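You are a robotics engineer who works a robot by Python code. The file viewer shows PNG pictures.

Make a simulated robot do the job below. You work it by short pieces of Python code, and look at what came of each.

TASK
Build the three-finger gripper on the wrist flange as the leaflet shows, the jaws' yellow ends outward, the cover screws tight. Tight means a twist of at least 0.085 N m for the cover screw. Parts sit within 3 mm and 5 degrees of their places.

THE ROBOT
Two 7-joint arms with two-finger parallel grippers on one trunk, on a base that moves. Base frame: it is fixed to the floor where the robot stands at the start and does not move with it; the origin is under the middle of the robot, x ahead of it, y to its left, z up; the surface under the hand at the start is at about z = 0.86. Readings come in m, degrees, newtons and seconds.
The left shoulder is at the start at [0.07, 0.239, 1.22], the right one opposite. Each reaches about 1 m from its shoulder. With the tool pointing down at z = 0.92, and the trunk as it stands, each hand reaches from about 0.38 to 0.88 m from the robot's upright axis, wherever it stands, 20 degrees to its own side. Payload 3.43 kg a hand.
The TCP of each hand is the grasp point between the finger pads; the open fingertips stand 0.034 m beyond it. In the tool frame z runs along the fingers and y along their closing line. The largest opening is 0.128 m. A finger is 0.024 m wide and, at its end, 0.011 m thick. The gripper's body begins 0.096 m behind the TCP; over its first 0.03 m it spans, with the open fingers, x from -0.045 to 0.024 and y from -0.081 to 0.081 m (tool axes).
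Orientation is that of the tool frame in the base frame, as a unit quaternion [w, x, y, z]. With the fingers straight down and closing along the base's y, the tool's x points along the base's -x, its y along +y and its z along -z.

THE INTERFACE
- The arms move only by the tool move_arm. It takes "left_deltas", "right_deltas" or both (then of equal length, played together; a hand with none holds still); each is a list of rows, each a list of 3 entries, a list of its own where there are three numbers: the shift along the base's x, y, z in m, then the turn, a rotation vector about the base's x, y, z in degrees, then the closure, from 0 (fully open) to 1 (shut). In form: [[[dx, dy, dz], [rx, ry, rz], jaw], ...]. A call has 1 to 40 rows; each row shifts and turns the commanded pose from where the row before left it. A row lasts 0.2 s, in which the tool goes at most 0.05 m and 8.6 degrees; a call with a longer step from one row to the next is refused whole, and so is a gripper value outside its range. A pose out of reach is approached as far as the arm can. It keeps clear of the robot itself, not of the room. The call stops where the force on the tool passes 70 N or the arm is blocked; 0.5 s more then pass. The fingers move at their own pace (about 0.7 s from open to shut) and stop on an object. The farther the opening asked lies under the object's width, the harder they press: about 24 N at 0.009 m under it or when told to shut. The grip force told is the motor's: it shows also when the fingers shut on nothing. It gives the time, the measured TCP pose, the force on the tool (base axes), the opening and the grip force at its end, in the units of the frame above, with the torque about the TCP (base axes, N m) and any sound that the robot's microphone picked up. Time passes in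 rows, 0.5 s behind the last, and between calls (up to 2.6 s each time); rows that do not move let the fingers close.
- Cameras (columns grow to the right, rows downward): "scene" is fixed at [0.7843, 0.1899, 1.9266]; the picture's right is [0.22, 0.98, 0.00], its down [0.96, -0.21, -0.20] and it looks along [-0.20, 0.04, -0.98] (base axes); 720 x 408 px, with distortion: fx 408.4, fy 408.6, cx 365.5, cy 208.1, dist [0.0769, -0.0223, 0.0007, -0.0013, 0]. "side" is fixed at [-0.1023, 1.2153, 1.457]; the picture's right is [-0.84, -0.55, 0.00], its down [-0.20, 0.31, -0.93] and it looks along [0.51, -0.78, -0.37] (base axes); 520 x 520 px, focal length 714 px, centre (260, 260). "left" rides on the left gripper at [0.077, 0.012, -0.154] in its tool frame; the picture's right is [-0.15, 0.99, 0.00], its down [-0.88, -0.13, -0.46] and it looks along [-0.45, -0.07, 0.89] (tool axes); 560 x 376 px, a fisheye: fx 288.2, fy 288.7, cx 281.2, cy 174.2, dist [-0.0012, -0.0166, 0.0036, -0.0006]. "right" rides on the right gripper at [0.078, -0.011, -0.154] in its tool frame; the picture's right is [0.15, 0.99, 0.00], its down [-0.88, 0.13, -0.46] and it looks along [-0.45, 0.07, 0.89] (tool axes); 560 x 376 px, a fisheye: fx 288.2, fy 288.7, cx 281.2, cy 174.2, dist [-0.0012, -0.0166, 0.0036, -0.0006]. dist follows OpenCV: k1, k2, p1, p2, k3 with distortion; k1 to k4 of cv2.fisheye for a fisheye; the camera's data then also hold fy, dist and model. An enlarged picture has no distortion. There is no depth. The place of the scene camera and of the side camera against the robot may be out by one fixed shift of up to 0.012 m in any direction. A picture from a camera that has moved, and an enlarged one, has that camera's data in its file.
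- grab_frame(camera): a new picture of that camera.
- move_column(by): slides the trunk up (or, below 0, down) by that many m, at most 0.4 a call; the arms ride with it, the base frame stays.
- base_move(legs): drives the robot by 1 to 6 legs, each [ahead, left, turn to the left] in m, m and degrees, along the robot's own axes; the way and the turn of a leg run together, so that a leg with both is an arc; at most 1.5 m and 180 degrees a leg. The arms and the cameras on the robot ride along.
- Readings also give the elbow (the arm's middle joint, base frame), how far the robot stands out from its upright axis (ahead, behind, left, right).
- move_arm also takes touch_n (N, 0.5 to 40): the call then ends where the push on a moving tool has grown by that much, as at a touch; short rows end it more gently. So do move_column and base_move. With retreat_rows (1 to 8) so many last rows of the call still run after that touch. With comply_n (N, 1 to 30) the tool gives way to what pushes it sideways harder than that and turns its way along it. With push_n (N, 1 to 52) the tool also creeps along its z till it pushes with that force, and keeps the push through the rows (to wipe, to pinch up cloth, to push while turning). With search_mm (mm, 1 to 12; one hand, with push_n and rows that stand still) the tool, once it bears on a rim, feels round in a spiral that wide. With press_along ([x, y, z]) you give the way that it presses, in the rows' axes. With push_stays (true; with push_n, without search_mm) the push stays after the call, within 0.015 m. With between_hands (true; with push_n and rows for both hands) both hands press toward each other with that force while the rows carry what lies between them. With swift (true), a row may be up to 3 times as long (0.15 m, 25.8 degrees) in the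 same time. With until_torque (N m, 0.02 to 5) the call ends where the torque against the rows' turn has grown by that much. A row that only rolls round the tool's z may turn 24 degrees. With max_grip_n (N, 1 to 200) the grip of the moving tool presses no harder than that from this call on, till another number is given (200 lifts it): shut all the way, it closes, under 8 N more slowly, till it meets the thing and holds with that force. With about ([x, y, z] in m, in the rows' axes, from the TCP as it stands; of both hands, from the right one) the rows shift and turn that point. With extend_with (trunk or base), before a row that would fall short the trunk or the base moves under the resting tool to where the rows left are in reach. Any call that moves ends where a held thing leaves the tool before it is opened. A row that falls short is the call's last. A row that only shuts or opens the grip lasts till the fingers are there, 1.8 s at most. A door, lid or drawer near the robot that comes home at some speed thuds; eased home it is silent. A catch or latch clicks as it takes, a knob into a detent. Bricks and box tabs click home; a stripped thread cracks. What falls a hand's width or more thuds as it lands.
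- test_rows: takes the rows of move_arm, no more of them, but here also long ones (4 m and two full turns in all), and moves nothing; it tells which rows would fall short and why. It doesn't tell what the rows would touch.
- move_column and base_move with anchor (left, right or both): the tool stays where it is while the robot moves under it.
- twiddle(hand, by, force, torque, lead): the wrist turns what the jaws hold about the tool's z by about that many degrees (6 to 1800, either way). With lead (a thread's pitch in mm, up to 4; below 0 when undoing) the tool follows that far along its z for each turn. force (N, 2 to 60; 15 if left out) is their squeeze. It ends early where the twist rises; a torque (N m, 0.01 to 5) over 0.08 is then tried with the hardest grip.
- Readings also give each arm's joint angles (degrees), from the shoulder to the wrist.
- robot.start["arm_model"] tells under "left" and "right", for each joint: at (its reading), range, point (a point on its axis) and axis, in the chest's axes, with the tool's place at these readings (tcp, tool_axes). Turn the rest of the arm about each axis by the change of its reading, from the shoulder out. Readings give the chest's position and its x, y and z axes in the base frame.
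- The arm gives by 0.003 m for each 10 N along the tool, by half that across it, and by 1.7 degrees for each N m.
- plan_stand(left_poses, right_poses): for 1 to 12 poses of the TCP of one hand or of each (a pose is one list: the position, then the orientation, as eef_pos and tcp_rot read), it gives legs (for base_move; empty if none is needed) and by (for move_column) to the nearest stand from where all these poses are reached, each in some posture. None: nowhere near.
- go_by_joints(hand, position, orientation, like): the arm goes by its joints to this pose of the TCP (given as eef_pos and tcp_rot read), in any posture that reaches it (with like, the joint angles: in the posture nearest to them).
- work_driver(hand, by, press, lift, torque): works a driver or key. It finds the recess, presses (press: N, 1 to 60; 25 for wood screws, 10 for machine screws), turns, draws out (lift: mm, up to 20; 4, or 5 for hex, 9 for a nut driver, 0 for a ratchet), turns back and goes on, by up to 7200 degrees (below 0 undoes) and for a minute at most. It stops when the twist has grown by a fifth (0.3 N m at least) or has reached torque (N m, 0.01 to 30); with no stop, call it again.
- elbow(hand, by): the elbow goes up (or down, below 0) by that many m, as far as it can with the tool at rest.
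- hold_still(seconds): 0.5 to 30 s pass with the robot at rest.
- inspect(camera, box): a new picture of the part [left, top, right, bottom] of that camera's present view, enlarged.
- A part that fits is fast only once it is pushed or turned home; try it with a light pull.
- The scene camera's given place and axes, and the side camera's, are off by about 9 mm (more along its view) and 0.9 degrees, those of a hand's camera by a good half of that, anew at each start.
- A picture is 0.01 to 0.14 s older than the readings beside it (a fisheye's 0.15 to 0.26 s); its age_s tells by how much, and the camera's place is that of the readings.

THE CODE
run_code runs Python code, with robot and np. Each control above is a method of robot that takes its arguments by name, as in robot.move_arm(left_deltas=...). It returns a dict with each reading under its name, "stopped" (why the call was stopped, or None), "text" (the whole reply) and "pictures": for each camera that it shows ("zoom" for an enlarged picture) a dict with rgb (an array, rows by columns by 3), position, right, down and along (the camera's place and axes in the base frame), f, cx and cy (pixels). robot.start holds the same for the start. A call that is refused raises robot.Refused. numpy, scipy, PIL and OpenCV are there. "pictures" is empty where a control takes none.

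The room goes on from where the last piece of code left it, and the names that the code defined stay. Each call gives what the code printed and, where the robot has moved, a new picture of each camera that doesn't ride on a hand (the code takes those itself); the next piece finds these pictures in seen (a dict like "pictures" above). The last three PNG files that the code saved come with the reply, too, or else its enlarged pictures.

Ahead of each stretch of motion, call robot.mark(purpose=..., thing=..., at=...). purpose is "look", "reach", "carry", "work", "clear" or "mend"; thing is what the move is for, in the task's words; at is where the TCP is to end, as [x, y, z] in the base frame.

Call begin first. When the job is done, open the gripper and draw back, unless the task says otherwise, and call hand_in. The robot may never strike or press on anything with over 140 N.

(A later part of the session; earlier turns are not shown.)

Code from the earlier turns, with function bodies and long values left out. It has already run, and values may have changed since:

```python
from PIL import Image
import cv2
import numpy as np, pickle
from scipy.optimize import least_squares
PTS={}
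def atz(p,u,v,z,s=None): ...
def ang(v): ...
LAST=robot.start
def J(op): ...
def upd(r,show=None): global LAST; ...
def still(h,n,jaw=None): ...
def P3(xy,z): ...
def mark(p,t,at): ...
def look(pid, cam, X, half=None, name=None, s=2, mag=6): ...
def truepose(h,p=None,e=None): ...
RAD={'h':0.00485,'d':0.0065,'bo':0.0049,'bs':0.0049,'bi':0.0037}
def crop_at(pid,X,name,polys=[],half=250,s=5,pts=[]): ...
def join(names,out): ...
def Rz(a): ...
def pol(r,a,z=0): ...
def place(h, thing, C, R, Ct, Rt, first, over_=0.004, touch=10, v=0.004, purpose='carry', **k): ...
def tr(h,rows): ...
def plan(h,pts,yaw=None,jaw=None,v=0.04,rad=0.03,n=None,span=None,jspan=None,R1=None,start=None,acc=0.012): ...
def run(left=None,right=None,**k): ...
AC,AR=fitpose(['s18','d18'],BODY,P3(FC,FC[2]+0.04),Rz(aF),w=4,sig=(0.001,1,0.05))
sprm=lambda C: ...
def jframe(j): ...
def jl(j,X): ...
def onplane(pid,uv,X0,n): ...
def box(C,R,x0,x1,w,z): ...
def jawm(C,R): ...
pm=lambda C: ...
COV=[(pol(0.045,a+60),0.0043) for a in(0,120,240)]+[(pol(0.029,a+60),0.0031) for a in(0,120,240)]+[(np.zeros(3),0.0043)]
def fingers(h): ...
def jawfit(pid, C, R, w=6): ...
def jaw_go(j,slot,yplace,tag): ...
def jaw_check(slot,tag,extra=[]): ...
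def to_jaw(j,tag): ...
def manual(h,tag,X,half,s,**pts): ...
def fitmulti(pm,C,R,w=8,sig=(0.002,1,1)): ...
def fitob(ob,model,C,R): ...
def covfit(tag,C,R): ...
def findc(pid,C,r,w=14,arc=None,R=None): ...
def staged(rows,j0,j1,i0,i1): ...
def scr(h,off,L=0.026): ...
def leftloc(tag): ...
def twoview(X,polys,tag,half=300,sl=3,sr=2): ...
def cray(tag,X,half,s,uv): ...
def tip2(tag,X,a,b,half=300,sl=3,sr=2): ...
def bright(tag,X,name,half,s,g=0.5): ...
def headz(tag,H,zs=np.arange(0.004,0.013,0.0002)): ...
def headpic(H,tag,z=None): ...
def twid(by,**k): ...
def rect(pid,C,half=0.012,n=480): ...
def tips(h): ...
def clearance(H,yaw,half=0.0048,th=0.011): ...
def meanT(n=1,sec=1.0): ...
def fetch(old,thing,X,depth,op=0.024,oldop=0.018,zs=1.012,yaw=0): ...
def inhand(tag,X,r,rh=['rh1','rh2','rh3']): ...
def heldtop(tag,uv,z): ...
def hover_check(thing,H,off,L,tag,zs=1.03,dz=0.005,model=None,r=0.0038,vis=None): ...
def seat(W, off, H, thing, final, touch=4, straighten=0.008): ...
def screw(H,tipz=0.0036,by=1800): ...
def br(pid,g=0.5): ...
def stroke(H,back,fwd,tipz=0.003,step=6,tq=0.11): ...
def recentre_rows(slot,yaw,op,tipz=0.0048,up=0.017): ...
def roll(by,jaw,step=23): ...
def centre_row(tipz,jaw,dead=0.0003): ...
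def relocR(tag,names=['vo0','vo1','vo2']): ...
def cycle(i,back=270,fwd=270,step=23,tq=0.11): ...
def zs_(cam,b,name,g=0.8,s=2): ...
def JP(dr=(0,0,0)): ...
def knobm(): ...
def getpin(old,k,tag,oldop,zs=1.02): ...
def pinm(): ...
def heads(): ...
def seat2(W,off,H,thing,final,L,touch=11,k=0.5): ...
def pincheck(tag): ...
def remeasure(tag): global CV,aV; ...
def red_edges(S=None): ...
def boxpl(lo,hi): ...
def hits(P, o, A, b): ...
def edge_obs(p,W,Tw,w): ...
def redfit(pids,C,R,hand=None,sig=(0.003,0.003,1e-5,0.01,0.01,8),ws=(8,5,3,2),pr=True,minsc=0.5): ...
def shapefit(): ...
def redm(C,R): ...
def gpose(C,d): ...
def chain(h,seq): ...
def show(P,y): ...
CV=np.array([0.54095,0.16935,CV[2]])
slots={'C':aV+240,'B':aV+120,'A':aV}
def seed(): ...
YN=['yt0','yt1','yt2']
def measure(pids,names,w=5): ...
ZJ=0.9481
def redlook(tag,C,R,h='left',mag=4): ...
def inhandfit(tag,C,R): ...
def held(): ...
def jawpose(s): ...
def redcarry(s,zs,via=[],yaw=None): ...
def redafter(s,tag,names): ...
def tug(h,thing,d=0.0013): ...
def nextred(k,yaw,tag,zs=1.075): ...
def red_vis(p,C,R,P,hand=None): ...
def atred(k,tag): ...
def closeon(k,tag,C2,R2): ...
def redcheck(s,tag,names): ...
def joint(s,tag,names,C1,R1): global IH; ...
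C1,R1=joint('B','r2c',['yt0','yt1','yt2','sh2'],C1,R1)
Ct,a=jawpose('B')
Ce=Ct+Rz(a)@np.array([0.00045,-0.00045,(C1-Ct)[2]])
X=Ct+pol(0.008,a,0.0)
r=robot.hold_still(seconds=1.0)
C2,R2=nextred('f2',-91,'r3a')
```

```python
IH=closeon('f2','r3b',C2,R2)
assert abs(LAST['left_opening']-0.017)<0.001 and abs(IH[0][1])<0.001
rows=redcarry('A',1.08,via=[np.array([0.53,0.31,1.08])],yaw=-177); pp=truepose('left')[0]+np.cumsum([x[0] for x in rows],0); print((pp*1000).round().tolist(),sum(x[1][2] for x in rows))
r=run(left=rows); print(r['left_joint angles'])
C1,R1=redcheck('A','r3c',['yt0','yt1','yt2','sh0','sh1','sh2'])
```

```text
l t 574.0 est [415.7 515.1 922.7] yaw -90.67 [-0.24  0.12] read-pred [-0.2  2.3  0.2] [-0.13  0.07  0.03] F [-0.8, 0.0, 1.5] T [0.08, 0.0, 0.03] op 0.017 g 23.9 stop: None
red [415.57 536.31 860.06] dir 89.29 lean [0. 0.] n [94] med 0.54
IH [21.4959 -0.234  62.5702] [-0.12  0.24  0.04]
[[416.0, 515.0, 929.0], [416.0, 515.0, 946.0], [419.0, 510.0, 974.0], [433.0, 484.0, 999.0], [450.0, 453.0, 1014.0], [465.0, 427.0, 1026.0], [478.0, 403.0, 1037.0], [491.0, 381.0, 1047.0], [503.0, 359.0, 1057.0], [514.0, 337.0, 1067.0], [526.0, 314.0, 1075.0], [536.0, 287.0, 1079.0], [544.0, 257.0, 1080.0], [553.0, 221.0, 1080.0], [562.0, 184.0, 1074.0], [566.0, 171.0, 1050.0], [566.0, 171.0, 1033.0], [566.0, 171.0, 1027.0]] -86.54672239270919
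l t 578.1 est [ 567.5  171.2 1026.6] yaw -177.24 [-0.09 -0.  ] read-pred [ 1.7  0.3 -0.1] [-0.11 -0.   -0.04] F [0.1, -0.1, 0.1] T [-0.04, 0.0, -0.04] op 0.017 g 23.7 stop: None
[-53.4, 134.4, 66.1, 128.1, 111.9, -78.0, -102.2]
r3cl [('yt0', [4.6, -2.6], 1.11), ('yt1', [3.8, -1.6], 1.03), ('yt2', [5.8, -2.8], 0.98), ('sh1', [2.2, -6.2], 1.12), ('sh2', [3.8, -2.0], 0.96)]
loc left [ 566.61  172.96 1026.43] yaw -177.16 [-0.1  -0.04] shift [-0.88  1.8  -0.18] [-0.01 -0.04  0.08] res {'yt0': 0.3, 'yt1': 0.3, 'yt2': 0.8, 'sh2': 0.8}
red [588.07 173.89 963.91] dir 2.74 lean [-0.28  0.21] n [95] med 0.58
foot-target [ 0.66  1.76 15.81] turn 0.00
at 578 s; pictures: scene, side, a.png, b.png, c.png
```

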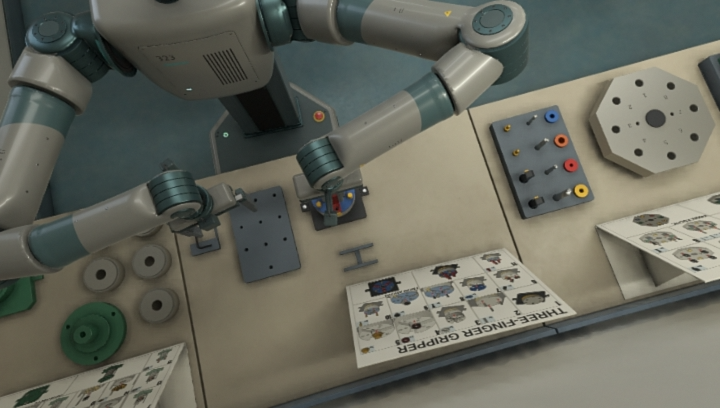

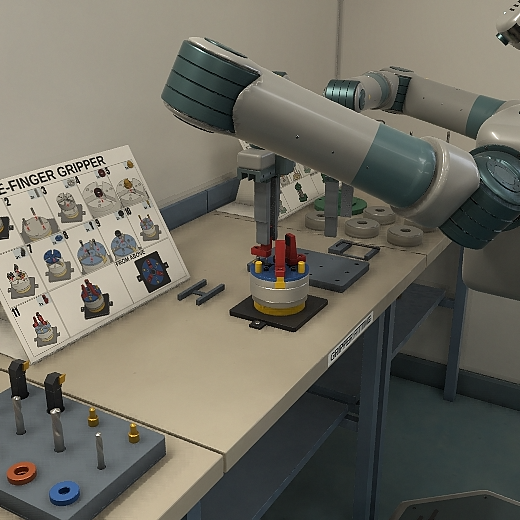

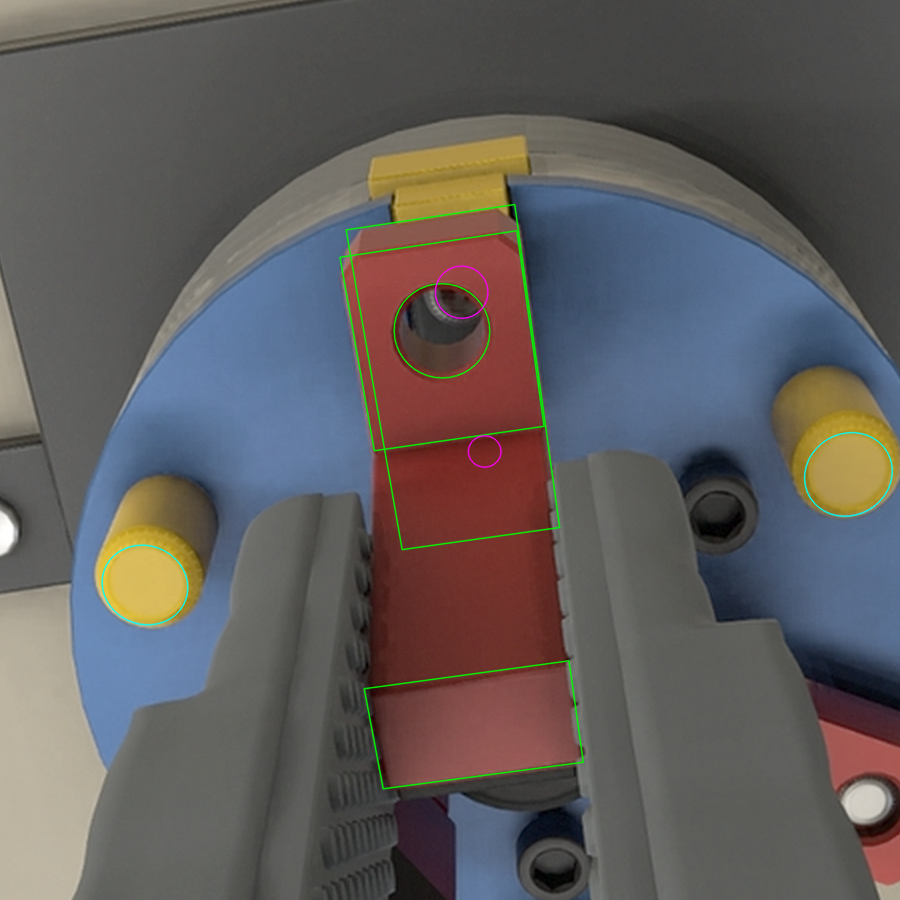

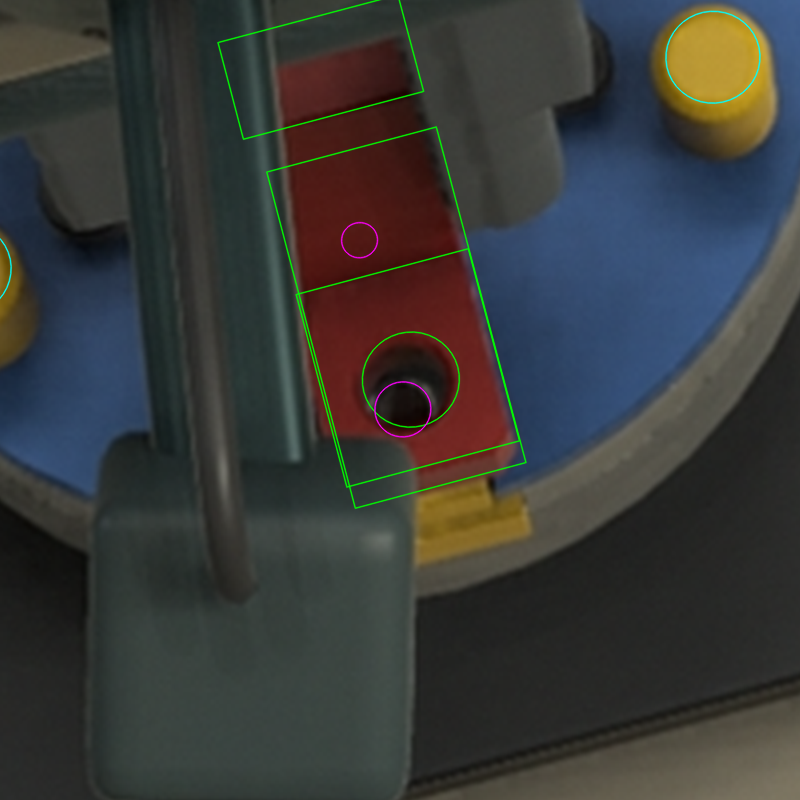

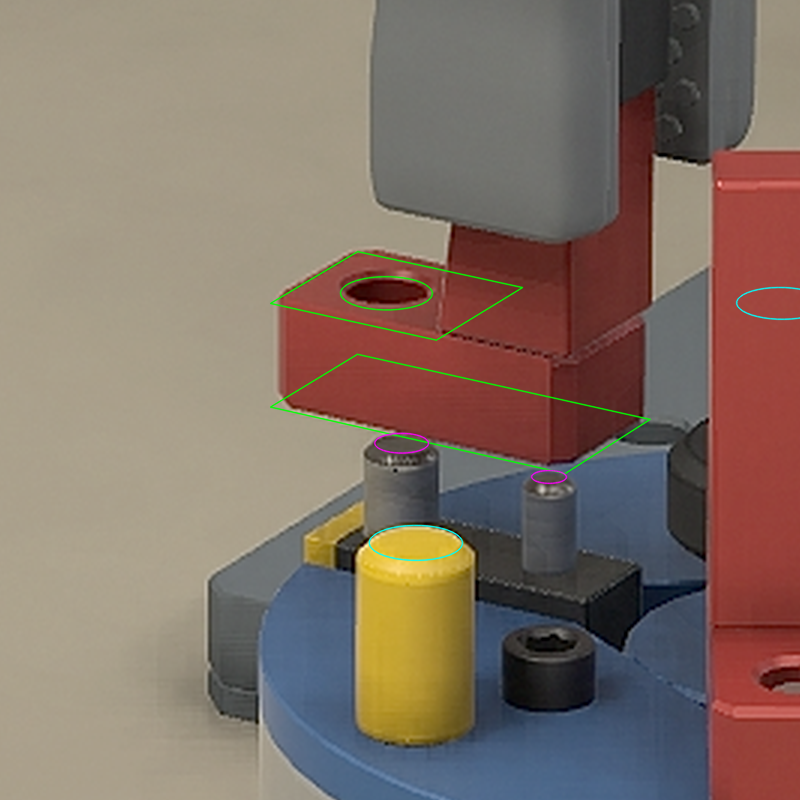

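```python
Ct,a=jawpose('A'); Ce=Ct+np.array([0.0006,0.0012,0.0162])
r=place('left','red finger',Ce,R1,Ct,Rz(a),first=0.004,over_=0.006,touch=11,v=0.003)
C2,R2=redafter('A','r3e',['yt0','yt1','yt2','sh2'])
```

```text
l t 580.4 est [ 567.3  170.1 1011. ] yaw -177.14 [ 0.04 -0.01] read-pred [0. 0. 0.] [0.21 0.04 0.03] F [0.0, 0.2, 0.3] T [0.04, 0.03, -0.01] op 0.017 g 23.8 stop: stopped in row 8 (left hand): the force on the tool changed by as much as was asked; the commanded pose now lies on the row's line, as far along as the tool got
   >> heard: snap | stopped in row 8 (left hand): the force on the tool changed by as much as was asked; the commanded pose now lies on the row's line, as far along as the tool got
left to go [ 1.  -1.4  0.7]
r3el [('yt0', [0.6, -4.4], 1.1), ('yt1', [2.2, -2.4], 1.01), ('yt2', [2.8, -5.2], 0.95), ('sh2', [2.4, -4.2], 0.83)]
loc left [ 565.2   170.89 1009.78] yaw -177.21 [ 0.05 -0.06] shift [-2.1   0.79 -1.22] [ 0.01 -0.05 -0.06] res {'yt0': 0.2, 'yt1': 0.3, 'yt2': 0.3, 'sh2': 0.2}
red [586.95 171.9  948.48] dir 3.22 lean [-0.29  0.01] n [95, 90] med 0.57
foot-target [-0.46 -0.23  0.38] turn 0.48 r 46.07
at 580 s; pictures: scene, side, a.png, c.png
```

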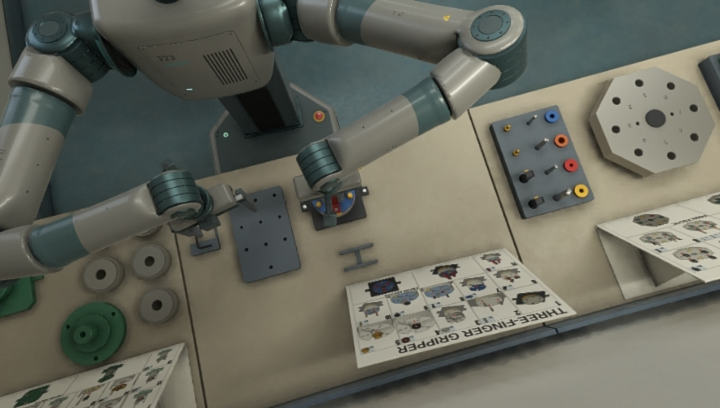

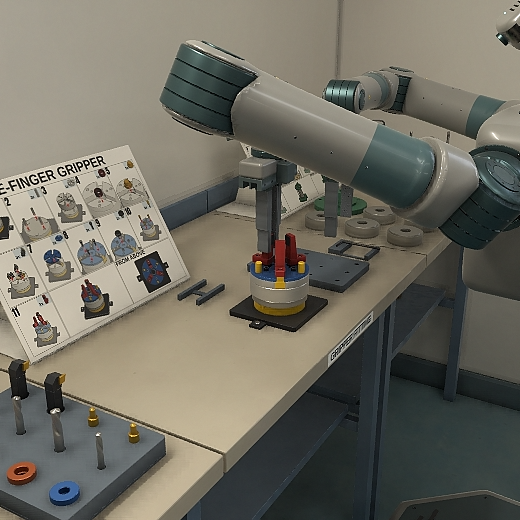

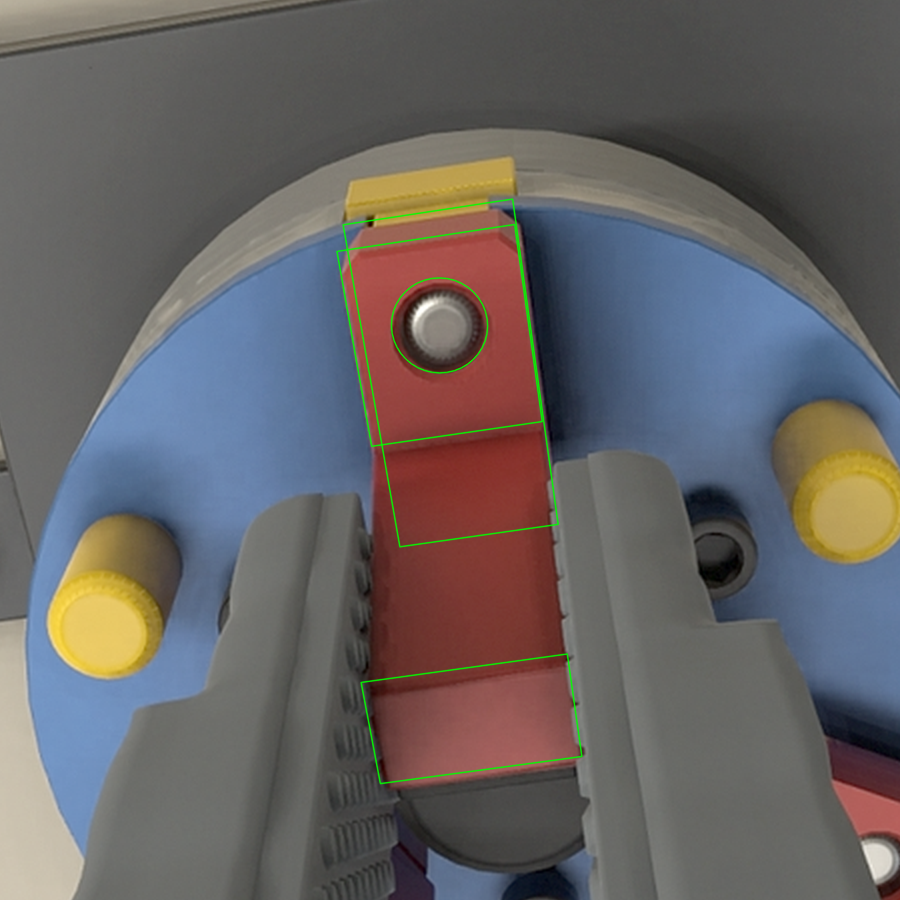

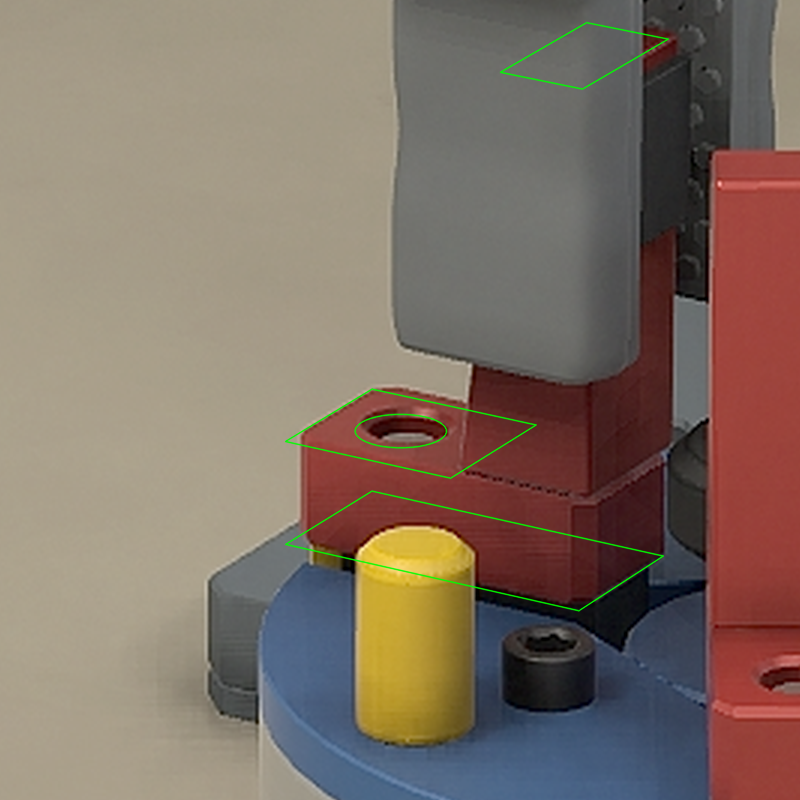

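```python
P=truepose('left')[0]; d=pol(-0.001,a); mark('work','red finger',P+d+[0,0,0.0015])
r=run(left=[[d.tolist(),[0,0,0],1.0],[[0,0,0],[0,0,0],1.0],[[0,0,0.0015],[0,0,0],1.0]]+still('left',3,1.0)); print(r['left_mean force'],r['left_eef_pos'])
look('r3fd','side',Ct); br('r3fd',0.7); X=Ct+[0,0,0.004]
crop_at('r3ed',X,'t1.png',[],half=350,s=4); crop_at('r3fd',X,'t2.png',[],half=350,s=4); join(['t1.png','t2.png'],'c.png')
```

```text
l t 581.6 est [ 564.3  170.7 1011.3] yaw -177.21 [0.06 0.  ] read-pred [ 0.5 -1.  -0.1] [ 0.05  0.52 -0.04] F [-0.2, 0.0, -1.9] T [0.0, 0.0, 0.02] op 0.017 g 23.8 stop: None
[0.14, 0.13, -1.78] [0.5647, 0.1698, 1.0112]
at 582 s; pictures: scene, side, c.png
```

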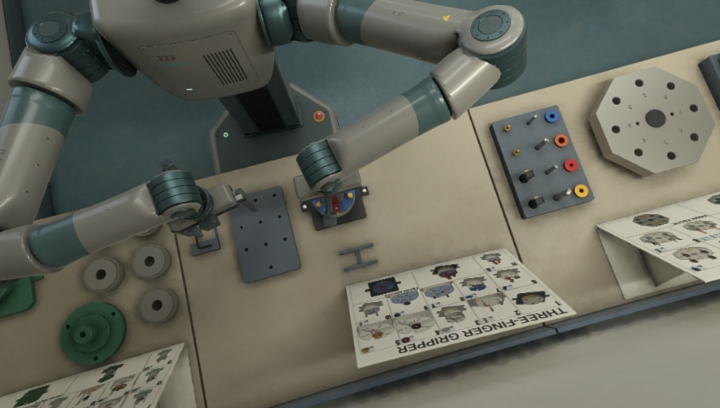

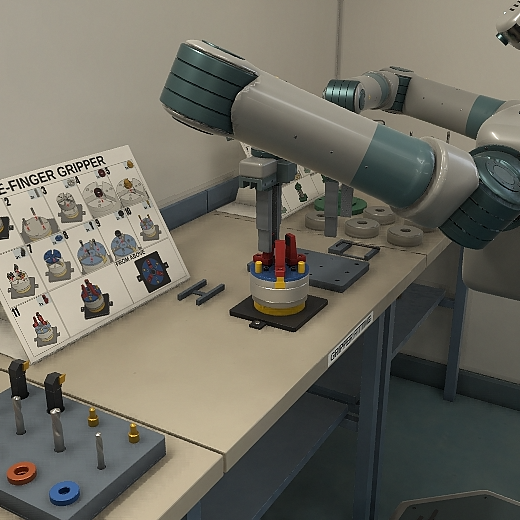

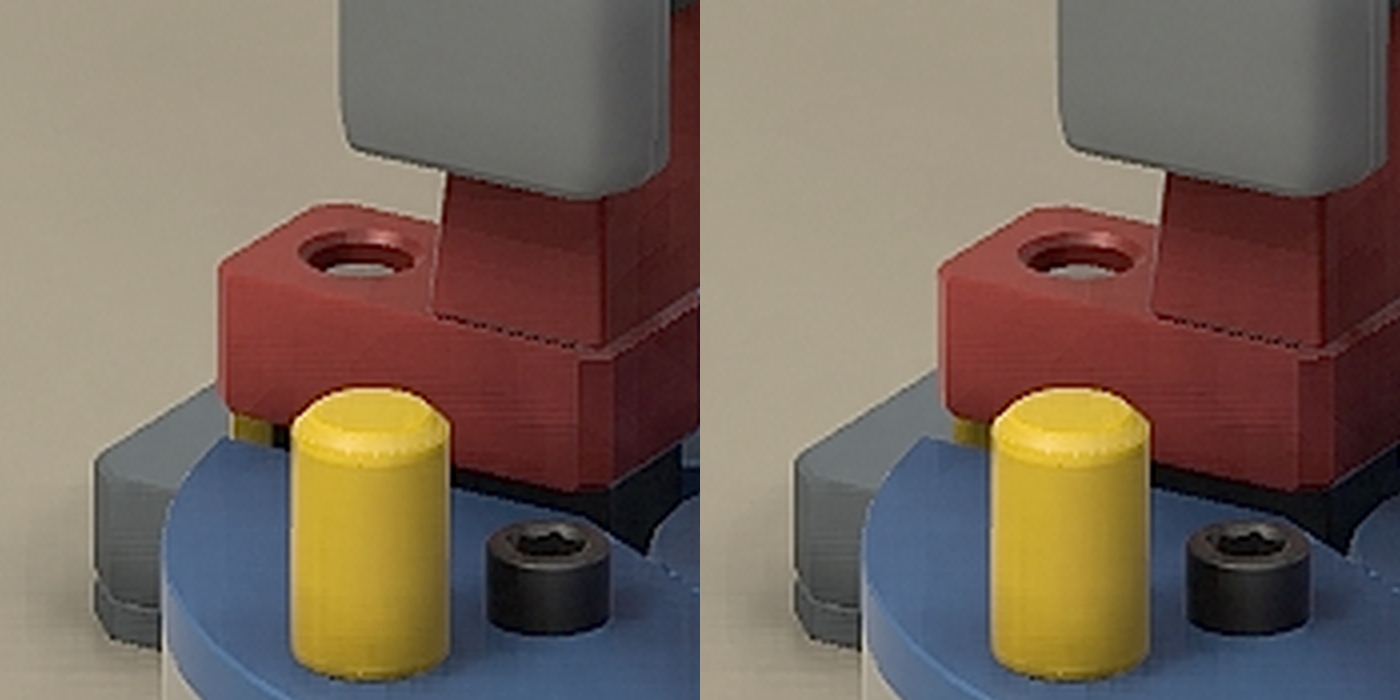

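```python
P=truepose('left')[0]; E=np.array([0.53,0.34,1.13]); mark('clear','red finger',E)
run(left=still('left',1,J(0.026)))
P=truepose('left')[0]
r=run(left=plan('left',[P3(P,1.085),E],None,0.0,rad=0.025,jspan=(1,2)))
look('fs','scene',AC); look('fd','side',AC+[0,0,0.0]); br('fd',0.8)
res={}
for s in 'ABC':
    a=slots[s]; C,R=redfit(['fs','fd'],CV+pol(0.045,a,ZJ-CV[2]),Rz(a),sig=(0.002,0.002,0.001,1,1,2),ws=(5,3,2)); res[s]=(C,R); print(s,'radial/lateral/z',((C-CV)@Rz(a)*1000).round(2))
pl=sum([redm(CV+pol(0.045,slots[s],ZJ-CV[2]),Rz(slots[s]))[1:] for s in 'ABC'],[])
crop_at('fs',AC,'a.png',pl,half=480,s=3); crop_at('fd',AC-[0,0,0.005],'b.png',[],half=520,s=2)
```

```text
l t 582.8 est [ 564.3  170.6 1011.4] yaw -177.22 [0.02 0.02] read-pred [ 0.1 -0.9  1. ] [-0.29  0.1  -0.04] F [0.2, 0.9, -0.1] T [0.01, 0.02, 0.02] op 0.0258 g 0.1 stop: None
l t 585.3 est [ 530.5  340.9 1129.4] yaw -177.23 [0.03 0.1 ] read-pred [ 0.8  1.3 -0.9] [ 0.11  0.35 -0.03] F [-0.1, -0.1, 0.4] T [-0.02, 0.01, 0.04] op 0.1279 g 0.0 stop: None
red [584.81 171.83 948.55] dir 2.60 lean [-0.4   0.14] n [184, 166] med 0.26
A radial/lateral/z [43.93  0.03  2.83]
red [517.14 205.98 948.34] dir 123.65 lean [-0.56  0.2 ] n [176, 186] med 0.33
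B radial/lateral/z [43.69 -0.13  2.62]
red [521.29 129.8  948.43] dir -116.24 lean [-0.34  0.15] n [170, 165] med 0.24
C radial/lateral/z [44.17  0.28  2.71]
at 585 s; pictures: scene, side, a.png, b.png
```

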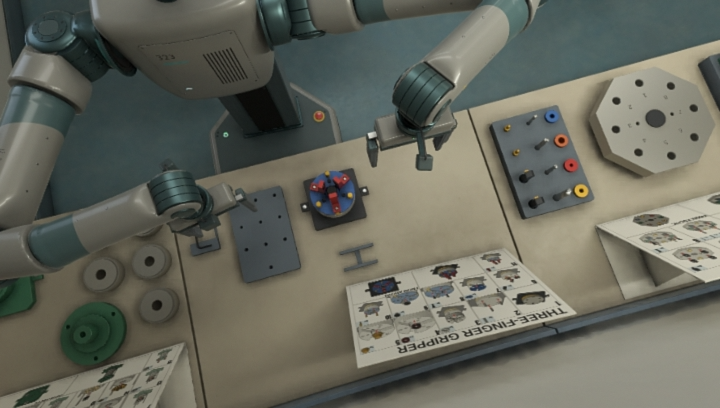

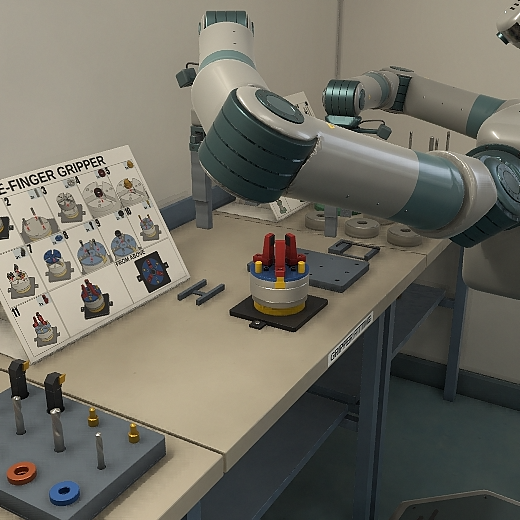

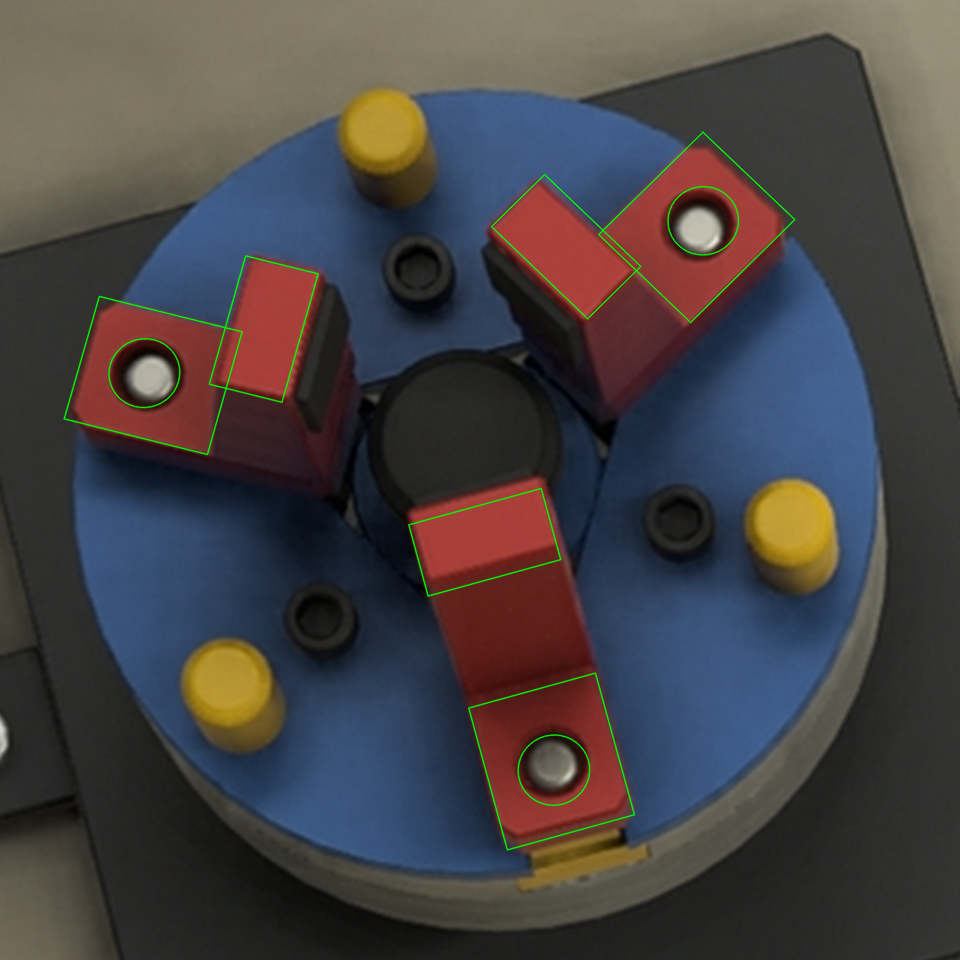

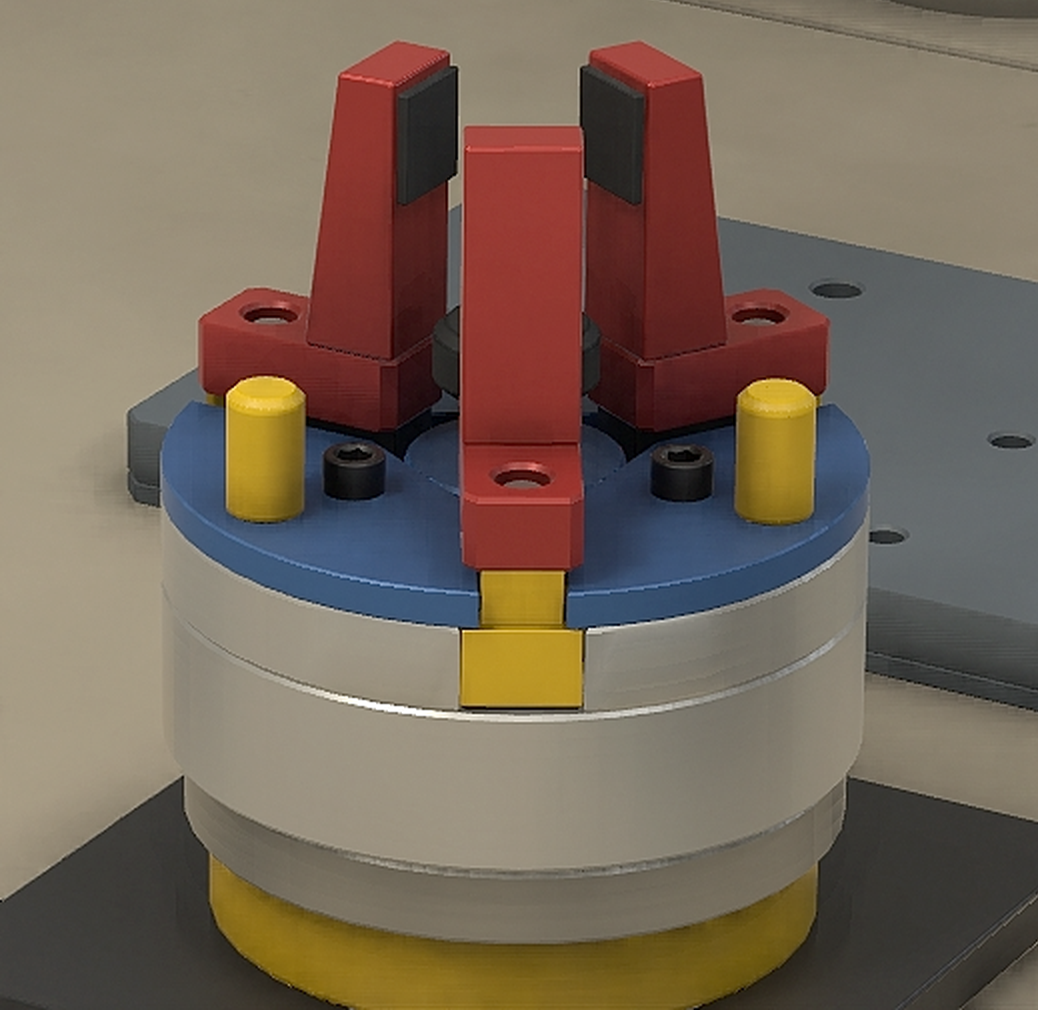

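```python
p=robot.inspect(camera='side',box=[134,252,174,292])['pictures']['zoom']; im=p['rgb']; print(im.shape)
I=Image.fromarray(((im/im.max())**0.8*255).astype(np.uint8)).resize((1040,1040),Image.LANCZOS); I.save('a.png')
p=robot.inspect(camera='scene',box=[360,272,406,302])['pictures']['zoom']; im2=p['rgb']; print(im2.shape)
Image.fromarray(((im2/im2.max())**0.8*255).astype(np.uint8)).resize((im2.shape[1]*2,im2.shape[0]*2),Image.LANCZOS).save('b.png')
```

```text
(520, 520, 3)
(411, 720, 3)
at 585 s; pictures: a.png, b.png
```

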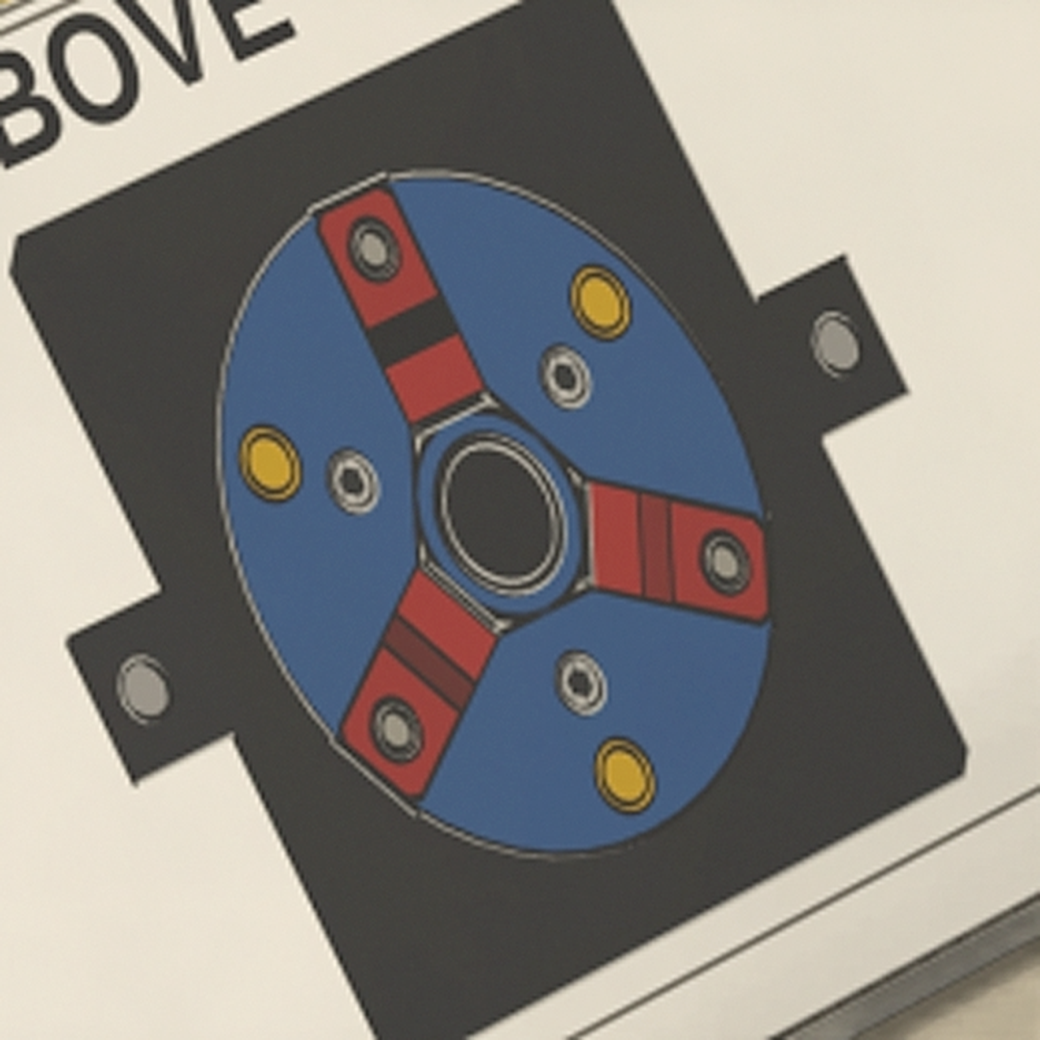

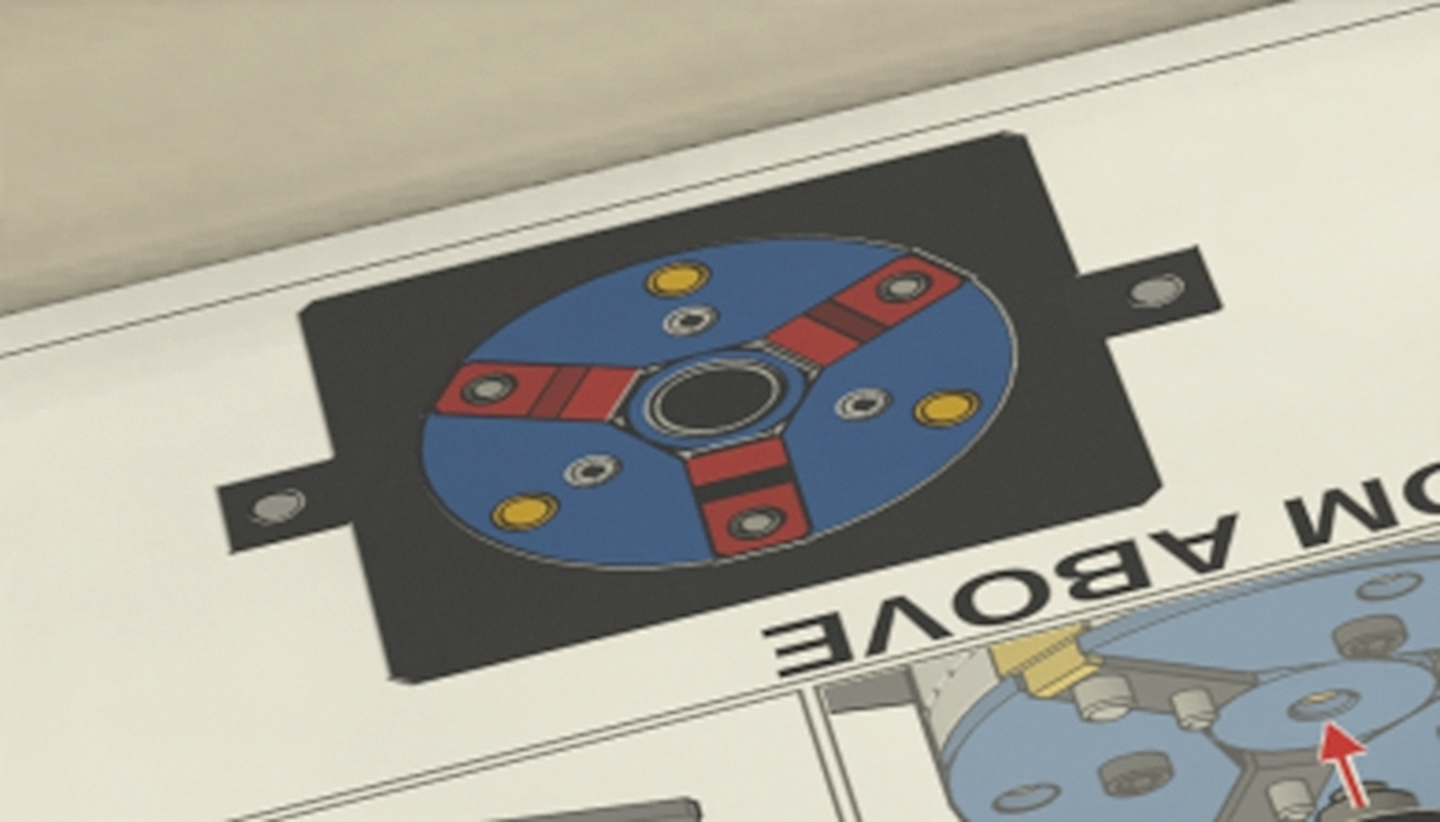

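```python
def leaf(Y,S,Jp,K):
    obs=np.array(Y+S+Jp+[K],float); aY=[0,120,240]
    def mod(rs,rj): return np.array([pol(45,a)[:2] for a in aY]+[pol(rs,a)[:2] for a in aY]+[pol(rj,a+60)[:2] for a in aY]+[[0,0]])
    H0,_=cv2.findHomography(mod(29,45),obs)
    def f(x):
        m=np.c_[mod(x[8],x[9]),np.ones(10)]@np.r_[x[:8],1].reshape(3,3).T; return (m[:,:2]/m[:,2:]-obs).ravel()
    s=least_squares(f,np.r_[H0.ravel()[:8],29,45],x_scale='jac'); print('screw r %.2f jaw pin r %.2f'%tuple(s.x[8:]),'res',np.abs(s.fun).max().round(1))
leaf([(600,301),(269,464),(625,776)],[(566,377),(353,482),(581,683)],[(373,249),(396,732),(726,562)],(502,514))
leaf([(678,280),(946,408),(524,512)],[(691,321),(863,404),(593,470)],[(903,287),(756,522),(489,388)],(716,397))
print('model radii',[round(float(np.linalg.norm(c[0][:2]))*1000,2) for c in COV])
F0=np.mean([PTS[k] for k in('h1','h2','h3')],0); aF0=ang(PTS['h3']-F0); print(F0*1000,aF0,(CV-F0)*1000)
for s,k in zip('ABC',(0,120,240)):
    C,R=res[s]; print(s,'offset from place on flange',((C-(F0+pol(0.045,aF0+k)))[:2]*1000).round(2),np.linalg.norm((C-(F0+pol(0.045,aF0+k)))[:2]).round(5),'turn',round((ang(R[:,0])-aF0-k+180)%360-180,2))
look('fs2','scene',AC); print(seen.keys())
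```

```text
screw r 28.94 jaw pin r 45.24 res 1.7
screw r 28.90 jaw pin r 45.18 res 0.8
model radii [45.0, 45.0, 45.0, 29.0, 29.0, 29.0, 0.0]
[540.2299 169.8388 899.0721] 2.855266860091997 [ 0.7201 -0.4888 46.6464]
A offset from place on flange [-0.36 -0.25] 0.00044 turn -0.25
B offset from place on flange [ 1.32 -1.66] 0.00212 turn 0.8
C offset from place on flange [1.59 0.01] 0.00159 turn 0.9
dict_keys(['scene', 'side'])
at 585 s; pictures: 1068_zoom.png
```

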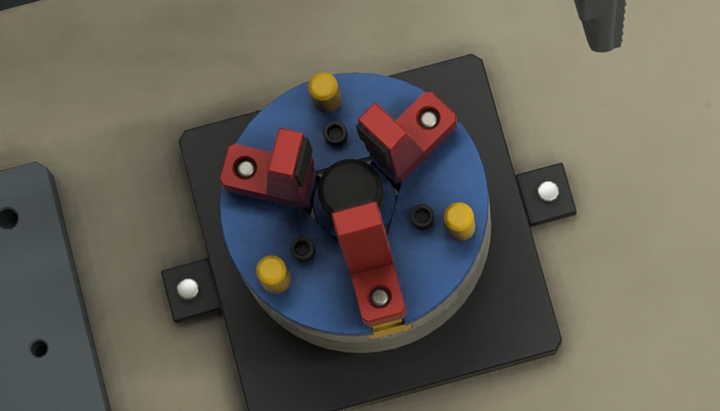

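```python
r=robot.hold_still(seconds=4); upd(r); look('fs3','scene',AC)
for s,k in zip('ABC',(0,120,240)):
    X=PTS['g%sb'%s]; ref=None; nom=F0+pol(0.0452,aF0+k)
    for pid in('pks','r2as','r3as','fs','fs3'):
        c,b,sc=findc(pid,X,0.0029,8); W=atz(pid,*c,X[2],s=1); ref=W if ref is None else ref; Wc=X+W-ref
        print(s,pid,round(sc,2),'r vs cover %.2f'%(np.linalg.norm((Wc-CV)[:2])*1000),'vs flange place',((Wc-nom)[:2]*1000).round(2),'%.2f'%(np.linalg.norm((Wc-nom)[:2])*1000))
for k in YN: print(k,[findc(pid,PTS[k],RAD['yt'],4)[1].round(1).tolist() for pid in('pks','r3as','fs3')])
```

```text
A pks 1.52 r vs cover 46.48 vs flange place [ 1.98 -0.03] 1.98
A r2as 1.52 r vs cover 46.48 vs flange place [ 1.98 -0.03] 1.98
A r3as 1.53 r vs cover 46.48 vs flange place [ 1.98 -0.03] 1.98
A fs 1.62 r vs cover 43.88 vs flange place [-0.6  -0.39] 0.72
A fs3 1.62 r vs cover 43.88 vs flange place [-0.6  -0.39] 0.72
B pks 1.55 r vs cover 44.49 vs flange place [ 1.22 -1.02] 1.58
B r2as 1.56 r vs cover 44.49 vs flange place [ 1.22 -1.02] 1.58
B r3as 1.95 r vs cover 43.92 vs flange place [ 1.24 -1.68] 2.09
B fs 1.96 r vs cover 43.92 vs flange place [ 1.24 -1.68] 2.09
B fs3 1.96 r vs cover 43.92 vs flange place [ 1.24 -1.68] 2.09
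C pks 1.61 r vs cover 43.95 vs flange place [1.8  0.37] 1.83
C r2as 2.01 r vs cover 44.52 vs flange place [ 1.59 -0.16] 1.60
C r3as 2.01 r vs cover 44.52 vs flange place [ 1.59 -0.16] 1.60
C fs 2.0 r vs cover 44.52 vs flange place [ 1.59 -0.16] 1.60
C fs3 2.0 r vs cover 44.52 vs flange place [ 1.59 -0.16] 1.60
yt0 [[-0.4, -0.2], [-0.2, -0.0], [-0.2, -0.0]]
yt1 [[-0.6, -0.0], [-1.4, 0.6], [-0.6, -0.0]]
yt2 [[-1.4, 0.2], [-1.4, 0.8], [-1.4, 0.8]]
at 589 s; pictures: scene, side, 1070_zoom.png
```

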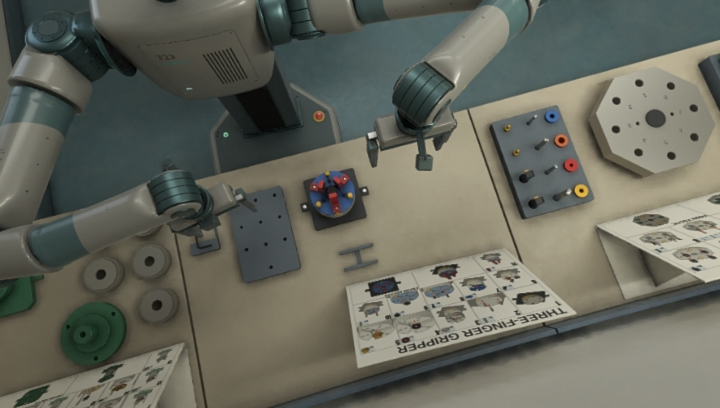

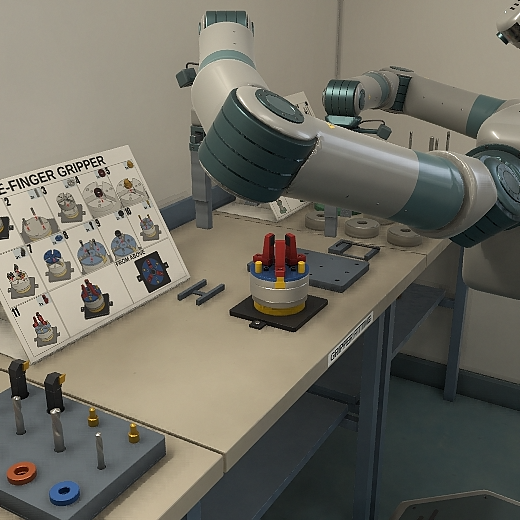

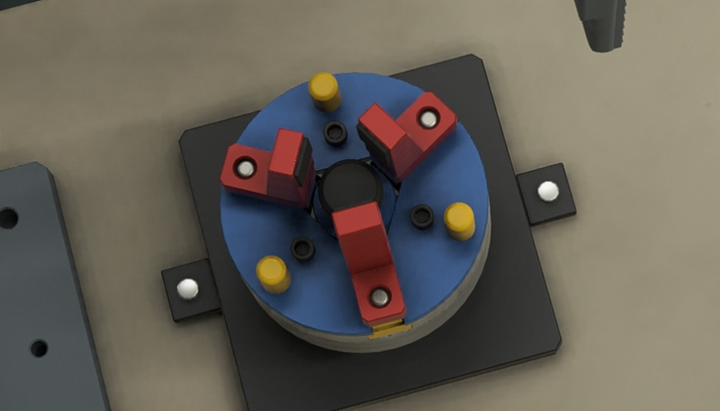

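```python
s0=robot.start['pictures']['scene']['rgb']; s1=robot.grab_frame(camera='scene')['pictures']['scene']['rgb']
df=np.abs(cv2.GaussianBlur(s0,(3,3),0).astype(int)-cv2.GaussianBlur(s1,(3,3),0)).max(2); df=np.repeat(np.clip(df*4,0,255).astype(np.uint8)[...,None],3,2)
Image.fromarray(np.vstack([np.hstack([s0,s1]),np.hstack([df,df*0])])).save('a.png')
print(LAST['left_opening'],LAST['right_opening'],LAST['left_eef_pos'],LAST['right_eef_pos'])
```

```text
0.1279 0.1261 [0.5309, 0.3413, 1.1292] [0.5546, -0.089, 0.9841]
at 589 s; pictures: a.png
```

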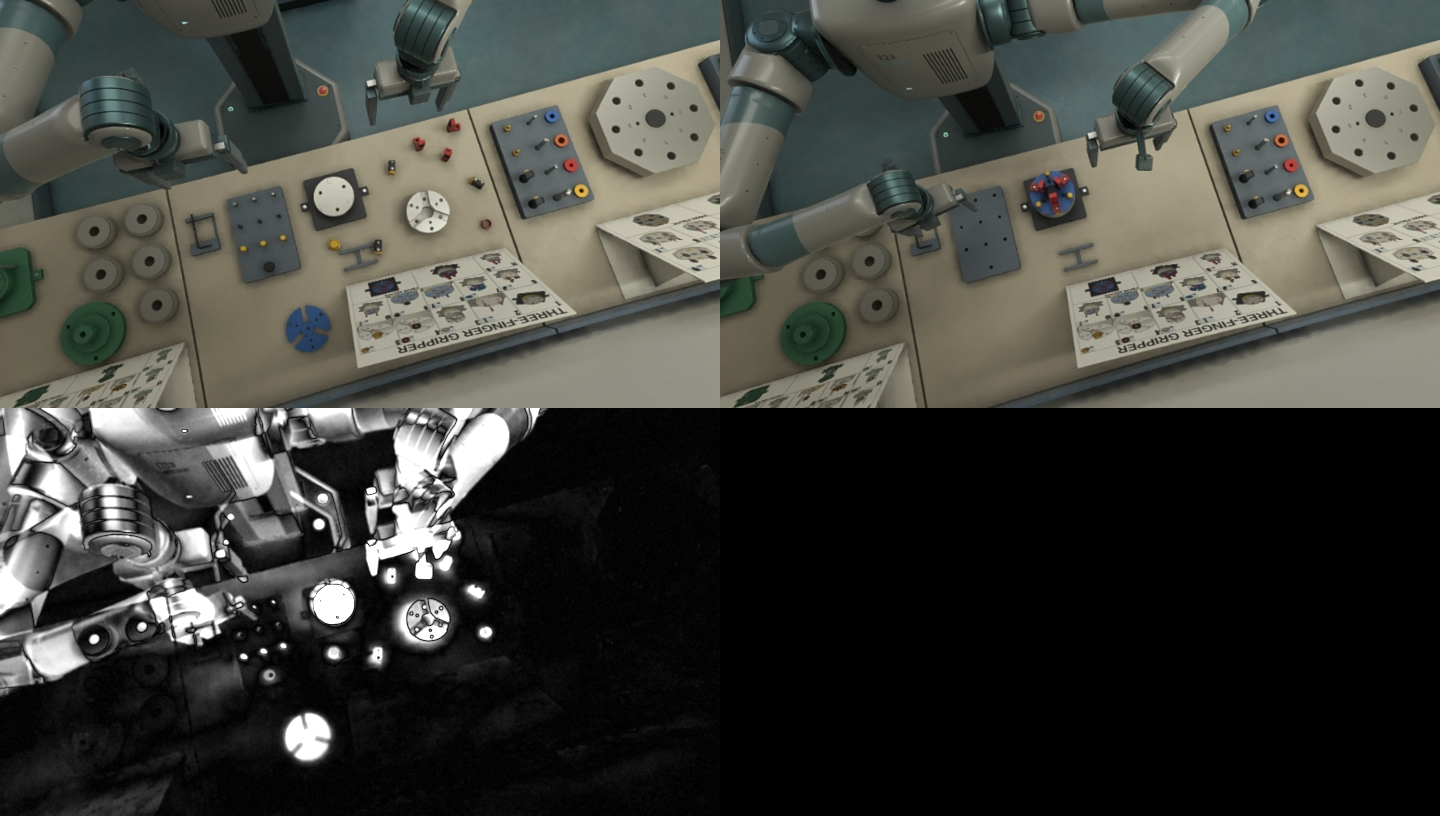

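Request:
hand_in()

```text
Handed in.
```

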